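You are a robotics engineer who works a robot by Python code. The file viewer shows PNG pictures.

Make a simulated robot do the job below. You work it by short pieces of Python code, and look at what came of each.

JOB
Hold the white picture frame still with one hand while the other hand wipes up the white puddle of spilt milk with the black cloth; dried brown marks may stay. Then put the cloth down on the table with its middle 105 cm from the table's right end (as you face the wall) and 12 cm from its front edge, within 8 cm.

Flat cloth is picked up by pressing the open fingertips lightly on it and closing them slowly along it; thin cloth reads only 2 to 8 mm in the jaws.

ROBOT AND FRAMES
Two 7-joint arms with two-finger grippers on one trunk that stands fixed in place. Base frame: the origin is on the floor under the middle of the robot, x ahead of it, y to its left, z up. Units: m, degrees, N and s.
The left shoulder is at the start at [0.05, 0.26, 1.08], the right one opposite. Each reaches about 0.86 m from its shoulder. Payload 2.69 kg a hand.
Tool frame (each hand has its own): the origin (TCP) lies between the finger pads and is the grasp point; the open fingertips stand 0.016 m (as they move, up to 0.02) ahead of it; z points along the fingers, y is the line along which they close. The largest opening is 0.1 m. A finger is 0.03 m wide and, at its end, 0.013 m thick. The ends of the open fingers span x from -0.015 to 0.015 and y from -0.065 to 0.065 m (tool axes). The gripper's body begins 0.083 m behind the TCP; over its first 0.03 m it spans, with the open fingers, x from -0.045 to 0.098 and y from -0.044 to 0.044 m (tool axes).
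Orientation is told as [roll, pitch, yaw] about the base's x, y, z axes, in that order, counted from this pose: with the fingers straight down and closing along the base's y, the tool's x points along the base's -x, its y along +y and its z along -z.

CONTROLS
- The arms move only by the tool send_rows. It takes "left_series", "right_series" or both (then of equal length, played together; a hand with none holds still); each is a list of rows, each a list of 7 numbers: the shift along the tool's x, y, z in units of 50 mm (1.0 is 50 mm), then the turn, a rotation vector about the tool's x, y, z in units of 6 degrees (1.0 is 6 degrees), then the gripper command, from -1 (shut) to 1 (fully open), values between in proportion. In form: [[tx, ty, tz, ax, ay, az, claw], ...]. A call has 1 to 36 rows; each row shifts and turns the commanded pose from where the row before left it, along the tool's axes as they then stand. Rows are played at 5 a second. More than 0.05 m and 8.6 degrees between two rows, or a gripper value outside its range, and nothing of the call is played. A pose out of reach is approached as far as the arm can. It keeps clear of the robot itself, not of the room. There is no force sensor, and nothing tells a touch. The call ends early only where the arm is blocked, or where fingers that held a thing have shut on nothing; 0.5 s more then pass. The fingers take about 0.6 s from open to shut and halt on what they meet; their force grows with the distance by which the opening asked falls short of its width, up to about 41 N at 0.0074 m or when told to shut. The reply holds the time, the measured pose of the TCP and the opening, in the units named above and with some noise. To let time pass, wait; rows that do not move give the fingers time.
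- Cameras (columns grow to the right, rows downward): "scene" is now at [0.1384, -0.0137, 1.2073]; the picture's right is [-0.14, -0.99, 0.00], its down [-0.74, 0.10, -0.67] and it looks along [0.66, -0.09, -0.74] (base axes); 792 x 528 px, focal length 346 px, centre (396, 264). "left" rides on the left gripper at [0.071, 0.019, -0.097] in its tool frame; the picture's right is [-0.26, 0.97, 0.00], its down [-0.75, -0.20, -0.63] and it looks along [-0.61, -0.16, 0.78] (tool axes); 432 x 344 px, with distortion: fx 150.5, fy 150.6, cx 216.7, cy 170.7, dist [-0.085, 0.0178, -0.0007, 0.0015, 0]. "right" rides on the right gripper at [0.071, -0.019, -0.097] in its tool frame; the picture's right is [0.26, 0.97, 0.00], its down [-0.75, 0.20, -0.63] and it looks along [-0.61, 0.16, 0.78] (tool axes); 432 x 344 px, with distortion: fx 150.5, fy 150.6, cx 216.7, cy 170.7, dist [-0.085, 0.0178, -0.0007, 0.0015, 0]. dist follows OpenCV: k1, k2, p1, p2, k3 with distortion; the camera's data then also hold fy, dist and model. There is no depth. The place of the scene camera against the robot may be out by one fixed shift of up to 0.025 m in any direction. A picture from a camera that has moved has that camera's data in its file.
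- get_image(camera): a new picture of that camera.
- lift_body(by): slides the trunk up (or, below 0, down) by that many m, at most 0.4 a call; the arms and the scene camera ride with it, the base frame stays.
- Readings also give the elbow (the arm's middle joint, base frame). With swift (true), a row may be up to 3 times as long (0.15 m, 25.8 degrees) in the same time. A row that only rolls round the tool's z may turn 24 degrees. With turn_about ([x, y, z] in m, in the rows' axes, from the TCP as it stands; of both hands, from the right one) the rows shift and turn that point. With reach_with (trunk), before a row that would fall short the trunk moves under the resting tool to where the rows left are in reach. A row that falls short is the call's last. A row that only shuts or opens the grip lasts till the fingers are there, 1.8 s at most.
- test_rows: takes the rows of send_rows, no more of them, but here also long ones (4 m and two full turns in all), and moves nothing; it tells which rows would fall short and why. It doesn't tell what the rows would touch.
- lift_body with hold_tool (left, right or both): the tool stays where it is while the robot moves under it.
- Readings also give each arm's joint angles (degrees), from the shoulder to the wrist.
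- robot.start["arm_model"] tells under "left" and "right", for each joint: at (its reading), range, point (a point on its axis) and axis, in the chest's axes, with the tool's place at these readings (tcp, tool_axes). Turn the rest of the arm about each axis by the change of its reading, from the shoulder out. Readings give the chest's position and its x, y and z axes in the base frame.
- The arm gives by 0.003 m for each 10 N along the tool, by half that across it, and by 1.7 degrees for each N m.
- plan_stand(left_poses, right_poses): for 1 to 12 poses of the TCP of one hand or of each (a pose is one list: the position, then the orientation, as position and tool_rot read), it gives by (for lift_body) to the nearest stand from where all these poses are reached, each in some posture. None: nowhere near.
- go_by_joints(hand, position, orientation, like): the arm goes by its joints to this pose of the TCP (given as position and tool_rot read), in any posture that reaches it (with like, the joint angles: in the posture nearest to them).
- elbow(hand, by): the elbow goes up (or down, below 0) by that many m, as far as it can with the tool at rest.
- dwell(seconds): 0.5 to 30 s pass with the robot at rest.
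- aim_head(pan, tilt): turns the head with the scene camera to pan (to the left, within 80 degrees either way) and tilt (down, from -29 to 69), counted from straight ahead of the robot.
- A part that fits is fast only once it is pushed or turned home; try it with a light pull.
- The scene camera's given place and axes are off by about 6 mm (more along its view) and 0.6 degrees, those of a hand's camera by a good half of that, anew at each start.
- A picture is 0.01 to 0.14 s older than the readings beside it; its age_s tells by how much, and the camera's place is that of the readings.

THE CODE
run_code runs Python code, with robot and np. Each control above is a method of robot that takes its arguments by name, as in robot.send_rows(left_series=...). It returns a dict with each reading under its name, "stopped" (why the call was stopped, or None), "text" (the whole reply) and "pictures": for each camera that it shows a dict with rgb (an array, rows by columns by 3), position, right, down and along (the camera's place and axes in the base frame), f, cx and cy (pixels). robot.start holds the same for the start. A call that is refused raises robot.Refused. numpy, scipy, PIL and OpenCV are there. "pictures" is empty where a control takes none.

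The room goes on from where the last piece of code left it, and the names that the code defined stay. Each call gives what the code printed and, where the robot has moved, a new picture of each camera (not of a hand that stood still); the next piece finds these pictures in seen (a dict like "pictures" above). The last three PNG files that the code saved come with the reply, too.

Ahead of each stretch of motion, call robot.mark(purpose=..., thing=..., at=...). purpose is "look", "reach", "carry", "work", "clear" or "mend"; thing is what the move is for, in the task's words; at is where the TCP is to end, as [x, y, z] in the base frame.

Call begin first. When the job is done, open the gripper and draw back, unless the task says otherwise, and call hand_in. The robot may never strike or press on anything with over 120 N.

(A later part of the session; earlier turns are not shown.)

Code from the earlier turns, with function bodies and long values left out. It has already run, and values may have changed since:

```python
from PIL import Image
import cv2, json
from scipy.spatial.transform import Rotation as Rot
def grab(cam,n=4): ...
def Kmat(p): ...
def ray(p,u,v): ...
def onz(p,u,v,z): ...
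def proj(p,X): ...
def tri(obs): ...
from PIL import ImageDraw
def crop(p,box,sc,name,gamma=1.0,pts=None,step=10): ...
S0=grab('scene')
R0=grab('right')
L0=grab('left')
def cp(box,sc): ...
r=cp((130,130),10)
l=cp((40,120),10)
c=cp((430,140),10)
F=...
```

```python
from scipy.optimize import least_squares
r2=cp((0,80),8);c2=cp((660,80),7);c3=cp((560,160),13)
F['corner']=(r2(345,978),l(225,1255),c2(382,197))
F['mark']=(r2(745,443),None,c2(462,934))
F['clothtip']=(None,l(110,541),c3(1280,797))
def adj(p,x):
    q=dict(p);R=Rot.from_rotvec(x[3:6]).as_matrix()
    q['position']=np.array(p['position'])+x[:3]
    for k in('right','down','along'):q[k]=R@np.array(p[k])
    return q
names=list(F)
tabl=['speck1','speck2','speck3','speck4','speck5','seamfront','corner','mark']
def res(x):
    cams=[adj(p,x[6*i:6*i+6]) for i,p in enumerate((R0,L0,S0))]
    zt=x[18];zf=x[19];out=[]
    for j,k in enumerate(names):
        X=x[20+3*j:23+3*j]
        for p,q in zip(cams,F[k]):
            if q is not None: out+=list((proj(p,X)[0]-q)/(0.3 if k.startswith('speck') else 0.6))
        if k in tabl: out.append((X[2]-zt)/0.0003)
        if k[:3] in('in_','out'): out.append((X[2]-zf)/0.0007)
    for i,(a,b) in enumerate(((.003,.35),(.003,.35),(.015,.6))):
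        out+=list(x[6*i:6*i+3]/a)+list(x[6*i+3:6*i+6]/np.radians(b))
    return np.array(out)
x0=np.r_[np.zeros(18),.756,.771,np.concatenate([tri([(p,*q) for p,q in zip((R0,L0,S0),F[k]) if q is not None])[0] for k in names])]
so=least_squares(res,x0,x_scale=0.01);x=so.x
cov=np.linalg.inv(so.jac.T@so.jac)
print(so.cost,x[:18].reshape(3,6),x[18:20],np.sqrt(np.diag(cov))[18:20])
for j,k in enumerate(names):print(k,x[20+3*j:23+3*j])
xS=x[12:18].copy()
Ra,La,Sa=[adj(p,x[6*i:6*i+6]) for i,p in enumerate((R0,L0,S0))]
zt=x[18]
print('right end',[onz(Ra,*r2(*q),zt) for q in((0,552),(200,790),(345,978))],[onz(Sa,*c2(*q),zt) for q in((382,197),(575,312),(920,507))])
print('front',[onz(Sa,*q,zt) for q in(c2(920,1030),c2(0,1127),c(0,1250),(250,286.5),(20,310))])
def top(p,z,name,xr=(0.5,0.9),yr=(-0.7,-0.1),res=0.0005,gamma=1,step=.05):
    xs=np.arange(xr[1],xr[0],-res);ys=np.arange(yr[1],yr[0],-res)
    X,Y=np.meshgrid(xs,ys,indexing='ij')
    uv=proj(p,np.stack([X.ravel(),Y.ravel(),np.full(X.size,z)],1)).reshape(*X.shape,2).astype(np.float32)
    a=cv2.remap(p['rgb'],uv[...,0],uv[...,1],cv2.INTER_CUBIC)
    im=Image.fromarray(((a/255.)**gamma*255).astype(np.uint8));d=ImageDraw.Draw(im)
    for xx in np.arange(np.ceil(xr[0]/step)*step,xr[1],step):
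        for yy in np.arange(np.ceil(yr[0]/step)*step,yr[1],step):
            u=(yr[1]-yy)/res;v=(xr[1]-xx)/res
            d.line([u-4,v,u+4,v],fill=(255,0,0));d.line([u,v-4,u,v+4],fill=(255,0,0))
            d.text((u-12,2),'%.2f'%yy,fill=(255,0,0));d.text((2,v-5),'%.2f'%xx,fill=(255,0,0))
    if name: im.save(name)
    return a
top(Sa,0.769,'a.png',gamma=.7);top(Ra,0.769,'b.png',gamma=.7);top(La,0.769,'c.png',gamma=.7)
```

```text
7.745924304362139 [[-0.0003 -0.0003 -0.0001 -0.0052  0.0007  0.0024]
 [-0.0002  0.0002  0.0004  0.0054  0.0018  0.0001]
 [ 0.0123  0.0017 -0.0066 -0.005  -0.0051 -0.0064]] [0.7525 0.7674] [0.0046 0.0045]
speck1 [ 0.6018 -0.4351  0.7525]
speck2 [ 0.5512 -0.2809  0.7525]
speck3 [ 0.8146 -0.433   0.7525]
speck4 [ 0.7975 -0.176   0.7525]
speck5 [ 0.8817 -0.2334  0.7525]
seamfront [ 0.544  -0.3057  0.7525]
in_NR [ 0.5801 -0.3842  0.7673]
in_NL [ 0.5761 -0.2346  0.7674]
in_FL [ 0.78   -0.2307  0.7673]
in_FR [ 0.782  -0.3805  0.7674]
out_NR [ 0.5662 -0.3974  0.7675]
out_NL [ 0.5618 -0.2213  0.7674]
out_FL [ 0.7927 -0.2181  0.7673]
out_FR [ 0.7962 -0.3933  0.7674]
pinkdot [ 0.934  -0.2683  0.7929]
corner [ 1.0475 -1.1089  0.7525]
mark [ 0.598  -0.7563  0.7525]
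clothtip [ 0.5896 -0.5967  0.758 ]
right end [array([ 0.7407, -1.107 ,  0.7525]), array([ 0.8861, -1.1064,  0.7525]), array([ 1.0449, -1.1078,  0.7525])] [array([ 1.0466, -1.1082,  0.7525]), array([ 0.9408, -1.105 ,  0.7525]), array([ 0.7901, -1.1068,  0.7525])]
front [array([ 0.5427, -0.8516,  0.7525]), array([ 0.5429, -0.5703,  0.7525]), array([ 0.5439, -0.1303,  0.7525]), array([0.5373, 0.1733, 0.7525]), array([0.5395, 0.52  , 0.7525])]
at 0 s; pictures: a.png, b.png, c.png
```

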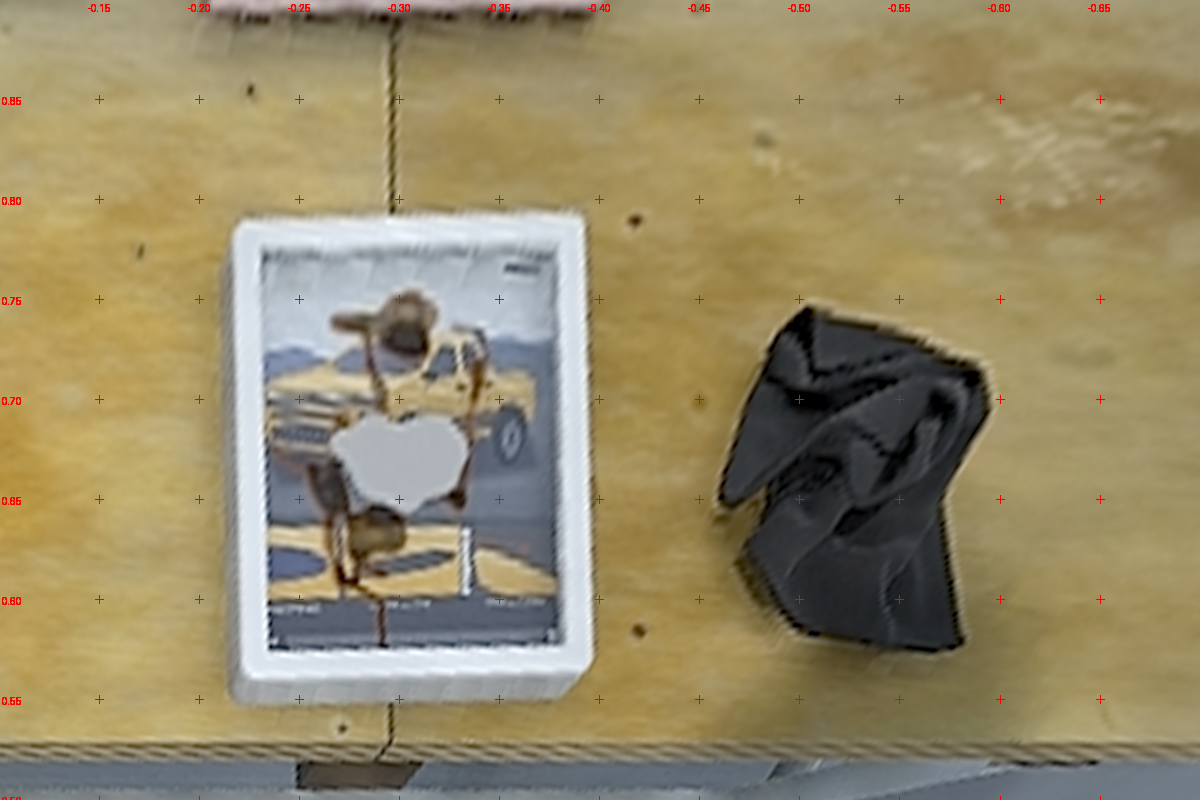

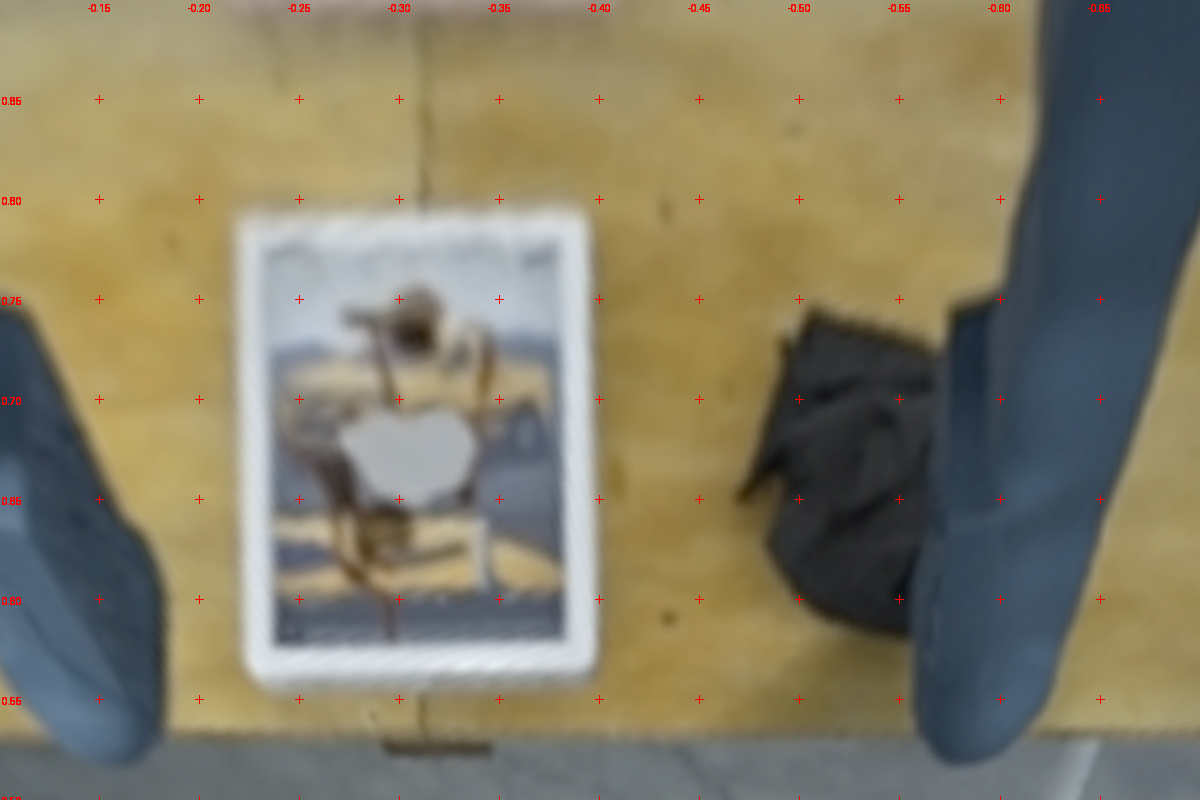

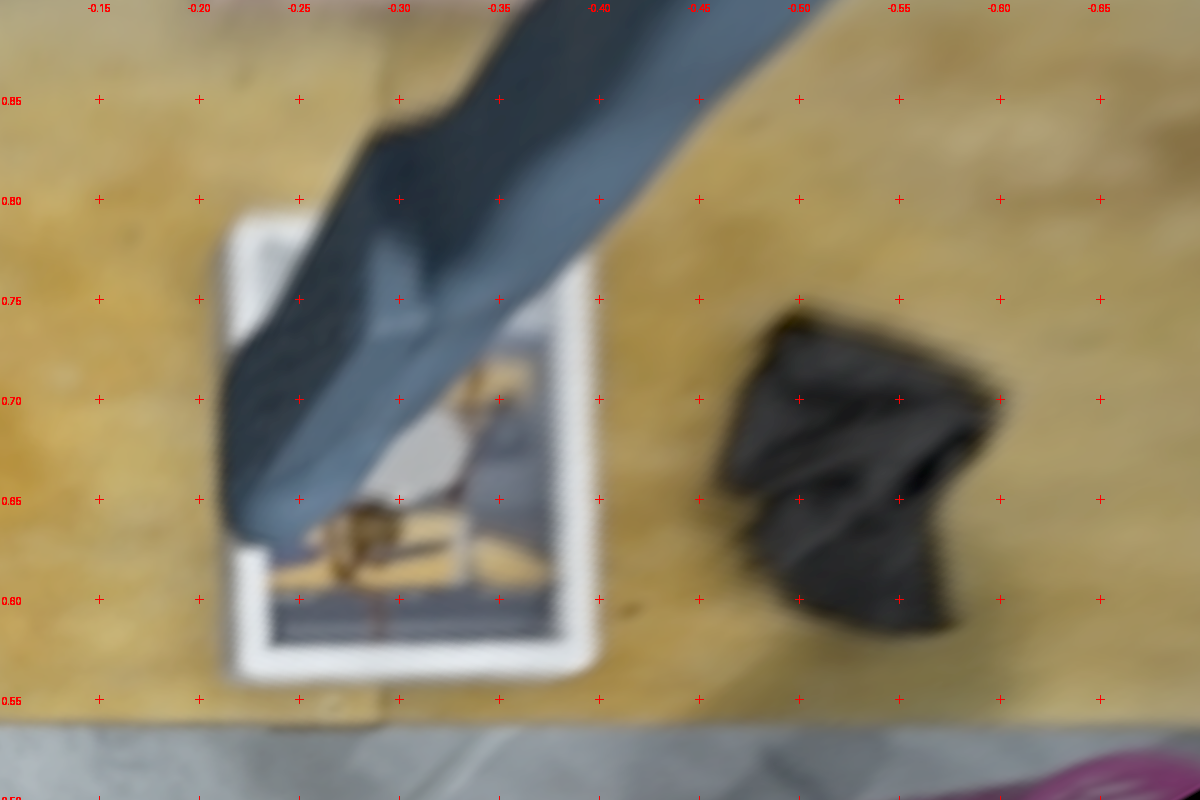

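```python
RB=np.diag([-1.,1,-1])
def RM(rpy): return Rot.from_euler('xyz',rpy,degrees=True).as_matrix()@RB
def RPY(R): return Rot.from_matrix(R@RB.T).as_euler('xyz',degrees=True)
am=robot.start['arm_model']
cmd={h:[np.array(robot.start[h+'_position']),RM([0,0,0]),1.0] for h in('left','right')}
def rows_from(h,poses):
    p,R,g=cmd[h];out=[]
    for q,Q,gg in poses:
        out.append([*(R.T@(q-p)/.05),*(Rot.from_matrix(R.T@Q).as_rotvec(degrees=True)/6),float(gg)]);p,R=q,Q
    return [[float(a) for a in r_] for r_ in out]
def ease(n):
    t=np.arange(1,n+1)/n; return t*t*(3-2*t)
def path(start,q,rpy,g,n,via=None):
    p,R,g0=start;Q=RM(rpy) if rpy is not None else R;w=Rot.from_matrix(R.T@Q).as_rotvec();q=np.array(q,float)
    cps=[p]+[np.array(v,float) for v in (via or [])]+[q];out=[]
    for s_ in ease(n):
        b=cps
        while len(b)>1:b=[(1-s_)*b[i]+s_*b[i+1] for i in range(len(b)-1)]
        out.append([b[0],R@Rot.from_rotvec(w*s_).as_matrix(),g0+(g-g0)*s_])
    return out
Lh=[0.597,-0.237,0.781,0,-38,-60]
print(robot.plan_stand(left_poses=[Lh],right_poses=[[0.67,-0.54,0.775,0,-20,-20]])['text'])
print(robot.plan_stand(right_poses=[[0.67,-0.54,0.775,0,-20,-20],[0.67,-0.54,0.95,0,-20,-20],[0.71,-0.27,0.785,0,-20,30],[0.71,-0.35,0.785,0,-20,30],[0.663,-0.057,0.785,0,-20,30],[0.663,-0.057,0.95,0,-20,30]])['text'])
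pl=path(cmd['left'],[0.59,-0.225,0.84],Lh[3:],0.25,16);pl+=path(pl[-1],Lh[:3],None,.25,5)
pr=path(cmd['right'],[0.635,-0.527,0.87],[0,-20,-20],1,16);pr+=path(pr[-1],[0.667,-0.538,0.775],None,1,5)
t=robot.test_rows(left_series=rows_from('left',pl),right_series=rows_from('right',pr));print(t)
for h in am:
    P_=np.array(am[h]['point']);print(np.linalg.norm(P_[3]-P_[1]),np.linalg.norm(P_[5]-P_[3]))
for h,pp,sh in(('left',pl,[.05,.26,1.08]),('right',pr,[.05,-.26,1.08])):
    print([round(np.linalg.norm(p-.205*R[:,2]-sh),3) for p,R,g in pp])
```

```text
by: None
by: None
{'stopped': None, 'text': 'right hand would fall short: row 19, 20, 21 (row 19: joint 1, 2 at its end (1 is at the shoulder); short by 0.016 m and 0.0 degrees; another posture of the arm reaches the last pose; with reach_with the robot looks for a place from which the rows are in reach)', 'right hand would fall short': 'row 19, 20, 21 (row 19: joint 1, 2 at its end (1 is at the shoulder); short by 0.016 m and 0.0 degrees; another posture of the arm reaches the last pose; with reach_with the robot looks for a place from which the rows are in reach)', 'pictures': {}}
0.33064556552296304 0.320550931990534
0.33058950376562174 0.32061193053284837
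[np.float64(0.542), np.float64(0.542), np.float64(0.541), np.float64(0.541), np.float64(0.542), np.float64(0.544), np.float64(0.547), np.float64(0.552), np.float64(0.559), np.float64(0.567), np.float64(0.577), np.float64(0.587), np.float64(0.596), np.float64(0.605), np.float64(0.61), np.float64(0.612), np.float64(0.614), np.float64(0.62), np.float64(0.626), np.float64(0.632), np.float64(0.635)]
[np.float64(0.413), np.float64(0.416), np.float64(0.421), np.float64(0.429), np.float64(0.438), np.float64(0.449), np.float64(0.463), np.float64(0.477), np.float64(0.493), np.float64(0.51), np.float64(0.526), np.float64(0.541), np.float64(0.554), np.float64(0.564), np.float64(0.571), np.float64(0.573), np.float64(0.577), np.float64(0.587), np.float64(0.6), np.float64(0.612), np.float64(0.617)]
at 0 s; pictures: scene
```

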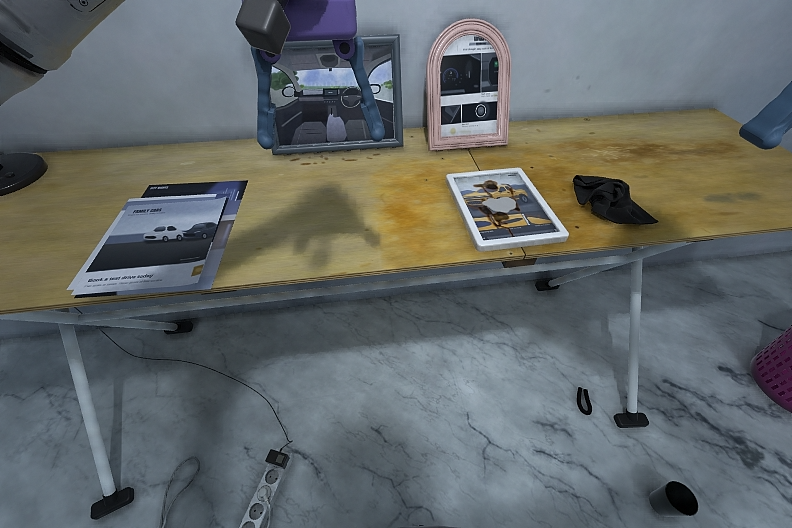

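```python
chest=np.array(robot.start['chest position'])
def fk(h,q,ch=None):
    m=am[h];R=np.eye(3);t=np.zeros(3);pts=[]
    ch=chest if ch is None else ch
    for i in range(7):
        a=np.array(m['axis'][i]);a/=np.linalg.norm(a);p=np.array(m['point'][i]);pts.append(R@p+t+ch)
        Ri=Rot.from_rotvec(a*np.radians(q[i]-m['at'][i])).as_matrix()
        t=R@(p-Ri@p)+t;R=R@Ri
    return R@np.array(m['tcp'])+t+ch,R@np.array(m['tool_axes']).T,np.array(pts)
def ik(h,p,rpy,q0,w=2e-5,ch=None):
    Q=RM(rpy);lo,hi=np.array(am[h]['range']).T
    def f(q):
        a,R,_=fk(h,q,ch);return np.r_[a-p,.3*Rot.from_matrix(R.T@Q).as_rotvec(),w*(q-q0)]
    s=least_squares(f,np.clip(q0,lo+1,hi-1),bounds=(lo,hi),x_scale=30,max_nfev=60)
    return s.x,np.linalg.norm(s.fun[:6])
rng=np.random.default_rng(0)
lo,hi=np.array(am['right']['range']).T
qr=np.array(robot.start['right_joint angles']);ql=np.array(robot.start['left_joint angles'])
sols=[]
for i in range(30):
    q,e=ik('right',np.array([0.635,-0.527,0.87]),[0,-20,-20],rng.uniform(lo,hi),w=1e-6)
    if e<1e-3: sols.append((np.abs(q-qr).max(),q.round(0),fk('right',q)[2][3]))
for s_ in sorted(sols,key=lambda a:a[0]):print(*s_)
for P_ in [[0.67,-0.54,0.775,0,-20,-20],[0.67,-0.54,0.775,0,-30,-20],[0.67,-0.54,0.95,0,-20,-20],[0.71,-0.27,0.785,0,-20,30],[0.71,-0.27,0.785,0,-30,30],[0.71,-0.35,0.785,0,-20,30],[0.663,-0.057,0.785,0,-20,30]]:
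    print(P_,robot.plan_stand(right_poses=[P_])['text'])
for P_ in [Lh,[0.59,-0.237,0.781,0,-40,-45],[0.58,-0.225,0.781,0,-45,-45]]:
    print(P_,robot.plan_stand(left_poses=[P_])['text'], ik('left',np.array(P_[:3]),P_[3:],ql))
```

```text
54.041589132852025 [ -64.  132.   36.   64.  -67.   51. -153.] [ 0.2653 -0.4961  1.1651]
78.70864953118509 [  67.   52.  -52.   64. -120.   83. -155.] [ 0.2532 -0.5111  1.0081]
101.55228468207318 [  79.   56.  -75.   64. -107.   75. -152.] [ 0.2494 -0.5221  1.0476]
101.94666083718488 [  80.   56.  -75.   64. -107.   75. -152.] [ 0.2494 -0.5222  1.0482]
116.70904409118586 [  88.   56.  -90.   64. -100.   71. -151.] [ 0.2493 -0.524   1.0727]
116.81968847031612 [  88.   56.  -90.   64. -100.   71. -151.] [ 0.2493 -0.524   1.0729]
135.60611581861642 [ 117.    9.  146.   64. -139.  -41.  -27.] [ 0.3466 -0.3253  1.21  ]
152.3248972657025 [ 103.   -3.  116.   64. -100.  -58.  -40.] [ 0.3742 -0.2616  1.1436]
176.920289855359 [ 71.  54. -59.  64.  64. -81.  26.] [ 0.2514 -0.5158  1.0208]
178.5241730224152 [-66. 131.  40.  64. 110. -53.  27.] [ 0.2629 -0.5007  1.1579]
181.89324873719676 [ 61.  48. -38.  64.  52. -87.  21.] [ 0.2583 -0.4986  0.9839]
183.33765206405116 [ 60.  47. -34.  64.  49. -89.  20.] [ 0.2604 -0.4935  0.9763]
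183.43993299345166 [ 60.  47. -34.  64.  49. -89.  20.] [ 0.2606 -0.4931  0.9757]
183.95890394765536 [ 59.  46. -32.  64.  48. -90.  20.] [ 0.2614 -0.4911  0.973 ]
299.8275725383621 [115.   7. 141.  64.  49.  44. 149.] [ 0.3531 -0.3107  1.2011]
299.89562851991434 [115.   7. 141.  64.  49.  44. 149.] [ 0.353  -0.311   1.2013]
304.0576984858751 [117.  10. 147.  64.  40.  41. 153.] [ 0.3459 -0.3268  1.2107]
304.057716266005 [117.  10. 147.  64.  40.  41. 153.] [ 0.3459 -0.3268  1.2107]
[0.67, -0.54, 0.775, 0, -20, -20] by: -0.1
[0.67, -0.54, 0.775, 0, -30, -20] by: -0.1
[0.67, -0.54, 0.95, 0, -20, -20] by: 0.0
[0.71, -0.27, 0.785, 0, -20, 30] by: -0.1
[0.71, -0.27, 0.785, 0, -30, 30] by: -0.1
[0.71, -0.35, 0.785, 0, -20, 30] by: -0.1
[0.663, -0.057, 0.785, 0, -20, 30] by: -0.1
[0.597, -0.237, 0.781, 0, -38, -60] by: None (array([ 70.8929, -21.6701, -80.5276,  32.8687,  71.3921, -46.1295,
        -7.844 ]), np.float64(3.6916839124370734e-05))
[0.59, -0.237, 0.781, 0, -40, -45] by: -0.1 (array([ 72.4296, -19.2681, -89.9578,  43.58  ,  57.0714, -44.9743,
        27.0567]), np.float64(1.755723629738444e-05))
[0.58, -0.225, 0.781, 0, -45, -45] by: -0.1 (array([ 71.2286, -12.7174, -91.6089,  55.6225,  47.3989, -42.6841,
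        37.7567]), np.float64(1.1509604942074432e-05))
at 0 s; pictures: scene
```

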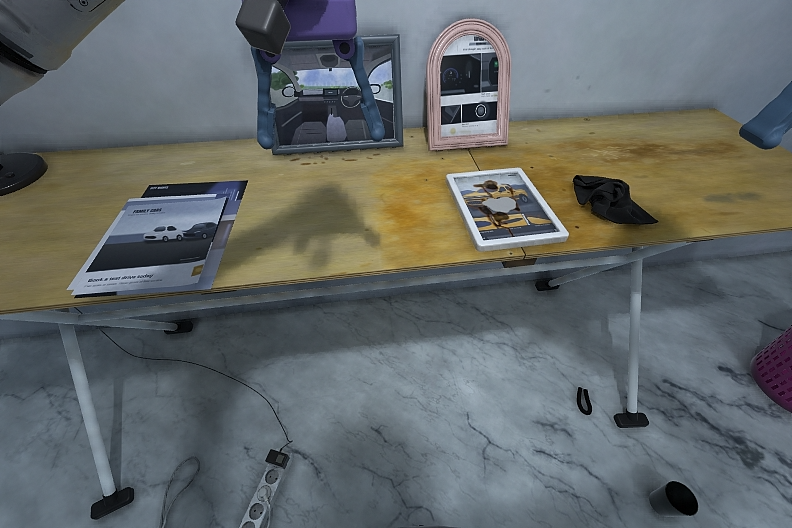

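```python
ch=chest-[0,0,.1]
q0=np.array([88,52,-70,62,-112,78,-150.])
for P_ in [[0.635,-0.527,0.87,0,-20,-20],[0.667,-0.538,0.775,0,-20,-20],[0.66,-0.52,0.97,0,-20,-15],[0.70,-0.27,0.785,0,-20,10],[0.64,-0.35,0.785,0,-20,10],[0.70,-0.35,0.785,0,-20,10],[0.70,-0.35,0.785,0,-20,20],[0.663,-0.057,0.785,0,-20,20]]:
    q,e=ik('right',np.array(P_[:3]),P_[3:],q0,ch=ch);print(P_,q.round(0),round(e,4),fk('right',q,ch)[2][3])
for P_ in [[0.597,-0.237,0.781,0,-38,-60],[0.595,-0.24,0.781,0,-40,-55],[0.59,-0.237,0.781,0,-40,-45],[0.60,-0.25,0.781,0,-40,-45]]:
    q,e=ik('left',np.array(P_[:3]),P_[3:],ql,ch=ch);print(P_,q.round(0),round(e,4),fk('left',q,ch)[2][3],robot.plan_stand(left_poses=[P_])['text'])
crop(S0,(220,0,420,170),7,'a.png',gamma=.7)
```

```text
[0.635, -0.527, 0.87, 0, -20, -20] [  89.   54.  -71.   62. -108.   87. -155.] 0.0 [ 0.2593 -0.5162  0.981 ]
[0.667, -0.538, 0.775, 0, -20, -20] [  81.   48.  -72.   50. -109.   76. -159.] 0.0 [ 0.2817 -0.4939  0.9475]
[0.66, -0.52, 0.97, 0, -20, -15] [ 101.   43.  -71.   42. -109.   95. -169.] 0.0 [ 0.2993 -0.4698  1.0363]
[0.7, -0.27, 0.785, 0, -20, 10] [  82.   31.  -74.   61. -108.   78. -162.] 0.0 [ 0.3405 -0.4139  0.9441]
[0.64, -0.35, 0.785, 0, -20, 10] [  79.   48.  -73.   78. -105.   78. -162.] 0.0 [ 0.2808 -0.494   0.9422]
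[0.7, -0.35, 0.785, 0, -20, 10] [  81.   37.  -72.   57. -106.   77. -171.] 0.0 [ 0.3227 -0.4439  0.9445]
[0.7, -0.35, 0.785, 0, -20, 20] [  94.   41.  -98.   65.  -90.   65. -172.] 0.0293 [ 0.3109 -0.4627  0.9937]
[0.663, -0.057, 0.785, 0, -20, 20] [  83.   12.  -77.   63. -111.   79. -150.] 0.0 [ 0.3749 -0.3097  0.944 ]
[0.597, -0.237, 0.781, 0, -38, -60] [ 80. -19. -77.  42.  72. -56.  -1.] 0.0 [0.3525 0.1363 0.9289] by: None
[0.595, -0.24, 0.781, 0, -40, -55] [ 80. -17. -80.  47.  68. -53.   9.] 0.0 [0.355  0.1429 0.9278] by: -0.1
[0.59, -0.237, 0.781, 0, -40, -45] [ 81. -17. -84.  51.  60. -55.  28.] 0.0 [0.3565 0.1444 0.9341] by: -0.1
[0.6, -0.25, 0.781, 0, -40, -45] [ 82. -21. -83.  43.  63. -53.  24.] 0.0 [0.3474 0.1213 0.9381] by: None
at 0 s; pictures: scene, a.png
```

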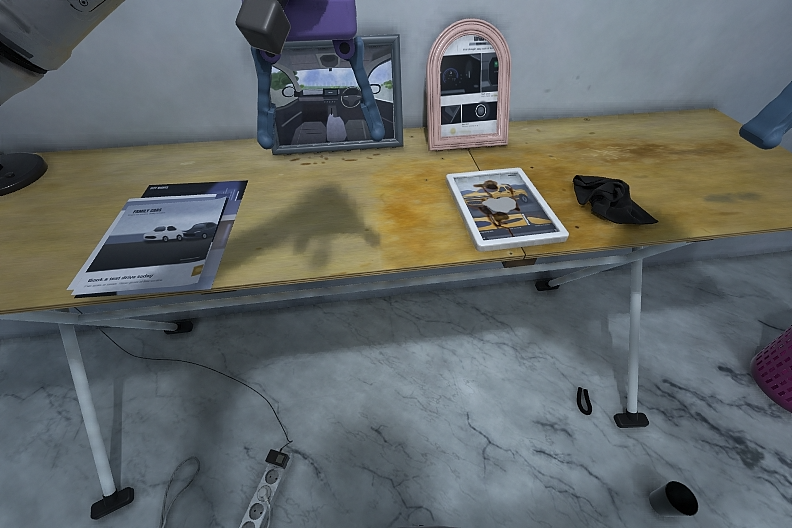

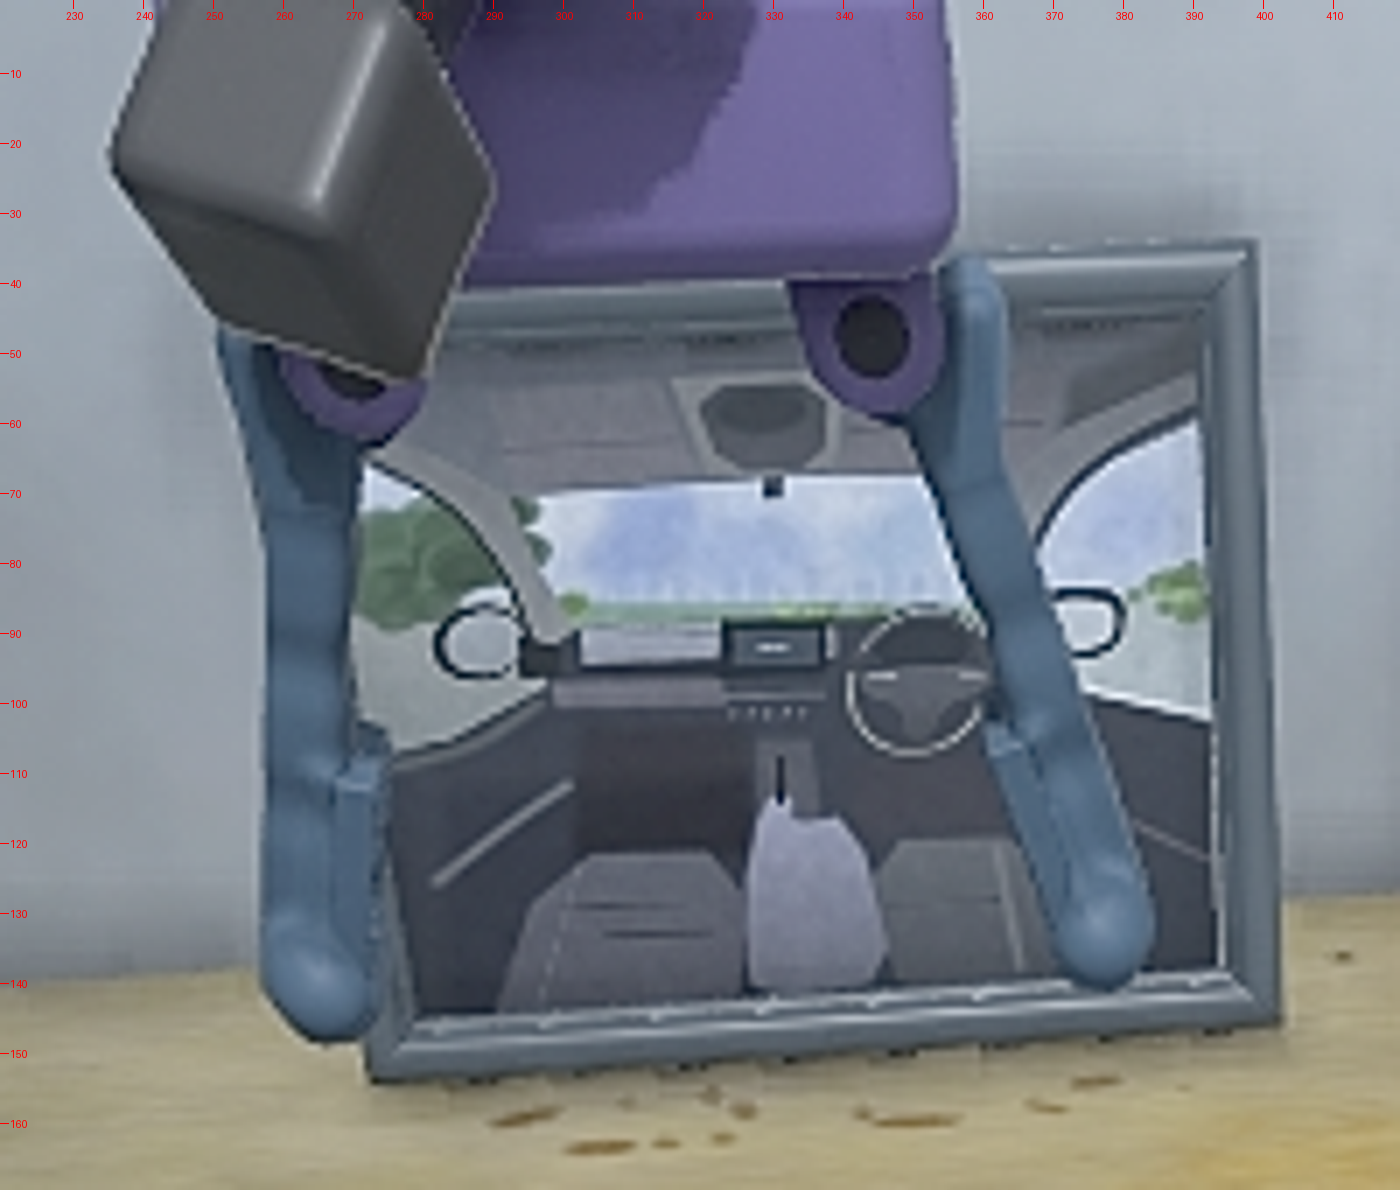

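```python
from scipy.spatial import cKDTree
def boxpts(xr,yr,zr,s=.007):
    g=[np.linspace(a,b,max(2,int(abs(b-a)/s)+1)) for a,b in(xr,yr,zr)]
    return np.stack(np.meshgrid(*g),-1).reshape(-1,3)
def handpts(h,w):
    sy=1 if h=='left' else -1
    L=[boxpts((-.045,.045),(-.044,.044),(-.24,-.083)),boxpts((.045,.098),(sy*.019-.026,sy*.019+.026),(-.135,-.083))]
    for z in np.linspace(-.083,.018,14):
        t=(z+.083)/.101;y=(1-t)*.044+t*(w/2+.014)
        for s_ in(1,-1):L.append(boxpts((-.015,.015),(s_*y,s_*(y-.014)),(z,z)))
    return np.vstack(L)
HL=handpts('left',.05);HR=handpts('right',.012)
def W(H,P_):return H@RM(P_[3:]).T+P_[:3]
for PL in [[0.595,-0.244,0.786,0,-42,-55],[0.593,-0.246,0.786,0,-45,-50],[0.591,-0.248,0.786,0,-46,-45]]:
    A=W(HL,PL);T=cKDTree(A);B=A[HL[:,2]<-.06]
    dt=np.hypot(np.maximum(0,.543-B[:,0]),np.maximum(0,B[:,2]-.7525)).min()
    q,e=ik('left',np.array(PL[:3]),PL[3:],ql,ch=ch)
    print(PL,q.round(),'table',round(dt,3),robot.plan_stand(left_poses=[PL])['text'])
    for o in([0,-18,5],[15,-16,0],[20,-15,0],[25,-15,-3]):
        print('  ',o,[round(T.query(W(HR,[x_,y_,.787]+o))[0].min(),3) for x_,y_ in((.68,-.26),(.66,-.27),(.645,-.285))],ik('right',np.array([.695,-.35,.787]),o,q0,ch=ch)[0].round())
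```

```text
[0.595, -0.244, 0.786, 0, -42, -55] [ 80. -17. -80.  48.  67. -52.  11.] table 0.03 by: -0.1
   [0, -18, 5] [np.float64(0.007), np.float64(0.004), np.float64(0.008)] [  82.   36.  -73.   57. -106.   79. -166.]
   [15, -16, 0] [np.float64(0.025), np.float64(0.008), np.float64(0.013)] [  82.   37.  -71.   49.  -92.   78. -172.]
   [20, -15, 0] [np.float64(0.025), np.float64(0.008), np.float64(0.013)] [  80.   38.  -68.   50.  -90.   79. -172.]
   [25, -15, -3] [np.float64(0.026), np.float64(0.008), np.float64(0.012)] [  77.   38.  -61.   50.  -90.   79. -172.]
[0.593, -0.246, 0.786, 0, -45, -50] [ 80. -15. -83.  53.  60. -49.  23.] table 0.023 by: -0.1
   [0, -18, 5] [np.float64(0.012), np.float64(0.009), np.float64(0.01)] [  82.   36.  -73.   57. -106.   79. -166.]
   [15, -16, 0] [np.float64(0.024), np.float64(0.01), np.float64(0.014)] [  82.   37.  -71.   49.  -92.   78. -172.]
   [20, -15, 0] [np.float64(0.027), np.float64(0.011), np.float64(0.014)] [  80.   38.  -68.   50.  -90.   79. -172.]
   [25, -15, -3] [np.float64(0.028), np.float64(0.011), np.float64(0.013)] [  77.   38.  -61.   50.  -90.   79. -172.]
[0.591, -0.248, 0.786, 0, -46, -45] [ 81. -16. -85.  54.  55. -50.  33.] table 0.023 by: -0.1
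   [0, -18, 5] [np.float64(0.01), np.float64(0.01), np.float64(0.01)] [  82.   36.  -73.   57. -106.   79. -166.]
   [15, -16, 0] [np.float64(0.023), np.float64(0.014), np.float64(0.015)] [  82.   37.  -71.   49.  -92.   78. -172.]
   [20, -15, 0] [np.float64(0.027), np.float64(0.014), np.float64(0.016)] [  80.   38.  -68.   50.  -90.   79. -172.]
   [25, -15, -3] [np.float64(0.026), np.float64(0.014), np.float64(0.015)] [  77.   38.  -61.   50.  -90.   79. -172.]
at 0 s; pictures: scene
```

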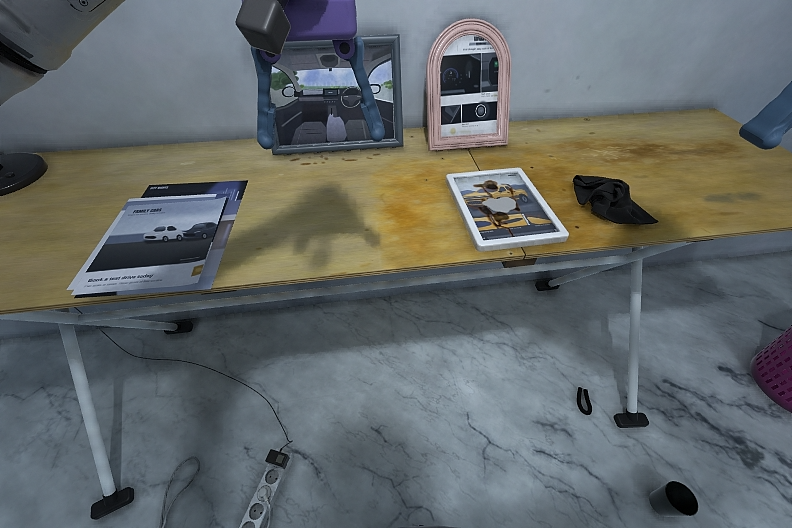

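```python
robot.mark(purpose='reach',thing='black cloth',at=[0.667,-0.538,0.78])
o=robot.lift_body(by=-0.1);print(o['text'])
S1=grab('scene');R1=grab('right');L1=grab('left')
o=robot.go_by_joints(hand='right',position=[0.638,-0.527,0.87],orientation=[0,-18,-20],like=[85,54,-65,62,-110,88,-155]);print(o['text'])
```

```text
time_s: 1.8
left_position: [0.5126, 0.0216, 0.929]
left_tool_rot: [0.1, 0.1, 0.0]
left_grip_width: 0.0999
left_joint angles: [92.9, 7.2, -66.2, 74.2, 86.1, -114.0, 66.7]
left_elbow: [0.3791, 0.2827, 1.0039]
right_position: [0.3835, -0.4073, 0.968]
right_tool_rot: [0.1, -0.1, -0.1]
right_grip_width: 0.0999
right_joint angles: [-10.3, 118.1, 27.0, 108.4, -59.0, 94.4, -151.0]
right_elbow: [0.0973, -0.5461, 1.1378]
trunk travel left (down, up): [-0.038, 0.285]
chest position: [-0.0001, -0.0004, 0.9797]
chest axes: [[1.0, 0.0, 0.0001], [0.0, 1.0, -0.0001], [-0.0001, 0.0001, 1.0]]
head pan, tilt: [-7.9, 48.1]
time_s: 5.7
left_position: [0.5134, 0.0219, 0.928]
left_tool_rot: [0.1, 0.1, 0.0]
left_grip_width: 0.0999
left_joint angles: [92.5, 7.1, -65.9, 74.2, 85.6, -114.2, 66.7]
left_elbow: [0.3797, 0.2856, 1.0022]
right_position: [0.6378, -0.5279, 0.8706]
right_tool_rot: [-0.1, -17.9, -20.1]
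right_grip_width: 0.0999
right_joint angles: [86.4, 51.2, -65.2, 57.5, -111.4, 90.6, -157.4]
right_elbow: [0.2703, -0.5059, 0.9752]
trunk travel left (down, up): [-0.038, 0.285]
chest position: [0.0, -0.0005, 0.9802]
chest axes: [[1.0, 0.0001, 0.0001], [-0.0001, 1.0, 0.0], [-0.0001, 0.0, 1.0]]
head pan, tilt: [-7.9, 48.1]
at 6 s; pictures: scene, right, left
```

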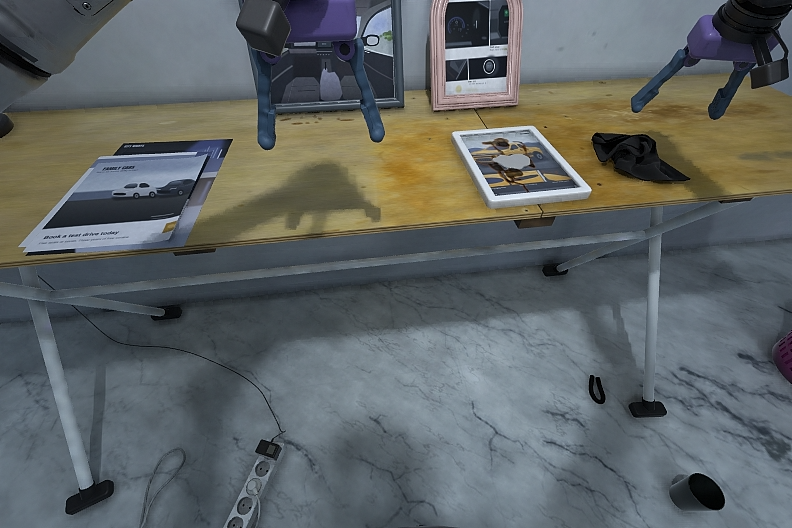

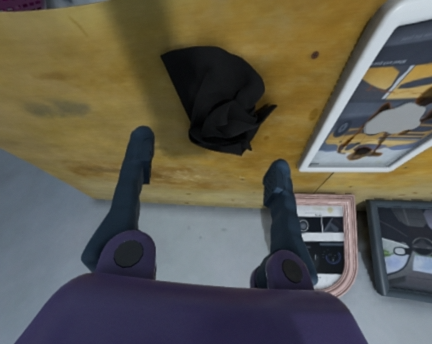

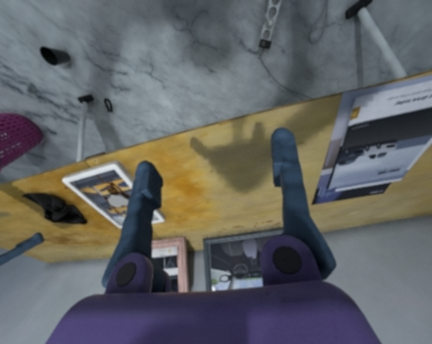

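```python
S2=grab('scene');R2=grab('right',8);L2=grab('left')
crop(R2,(140,30,340,180),8,'a.png',gamma=.5)
crop(S2,(570,110,710,200),11,'b.png',gamma=.5)
crop(R2,(282,0,432,210),7,'c.png')
```

```text
at 6 s; pictures: a.png, b.png, c.png
```

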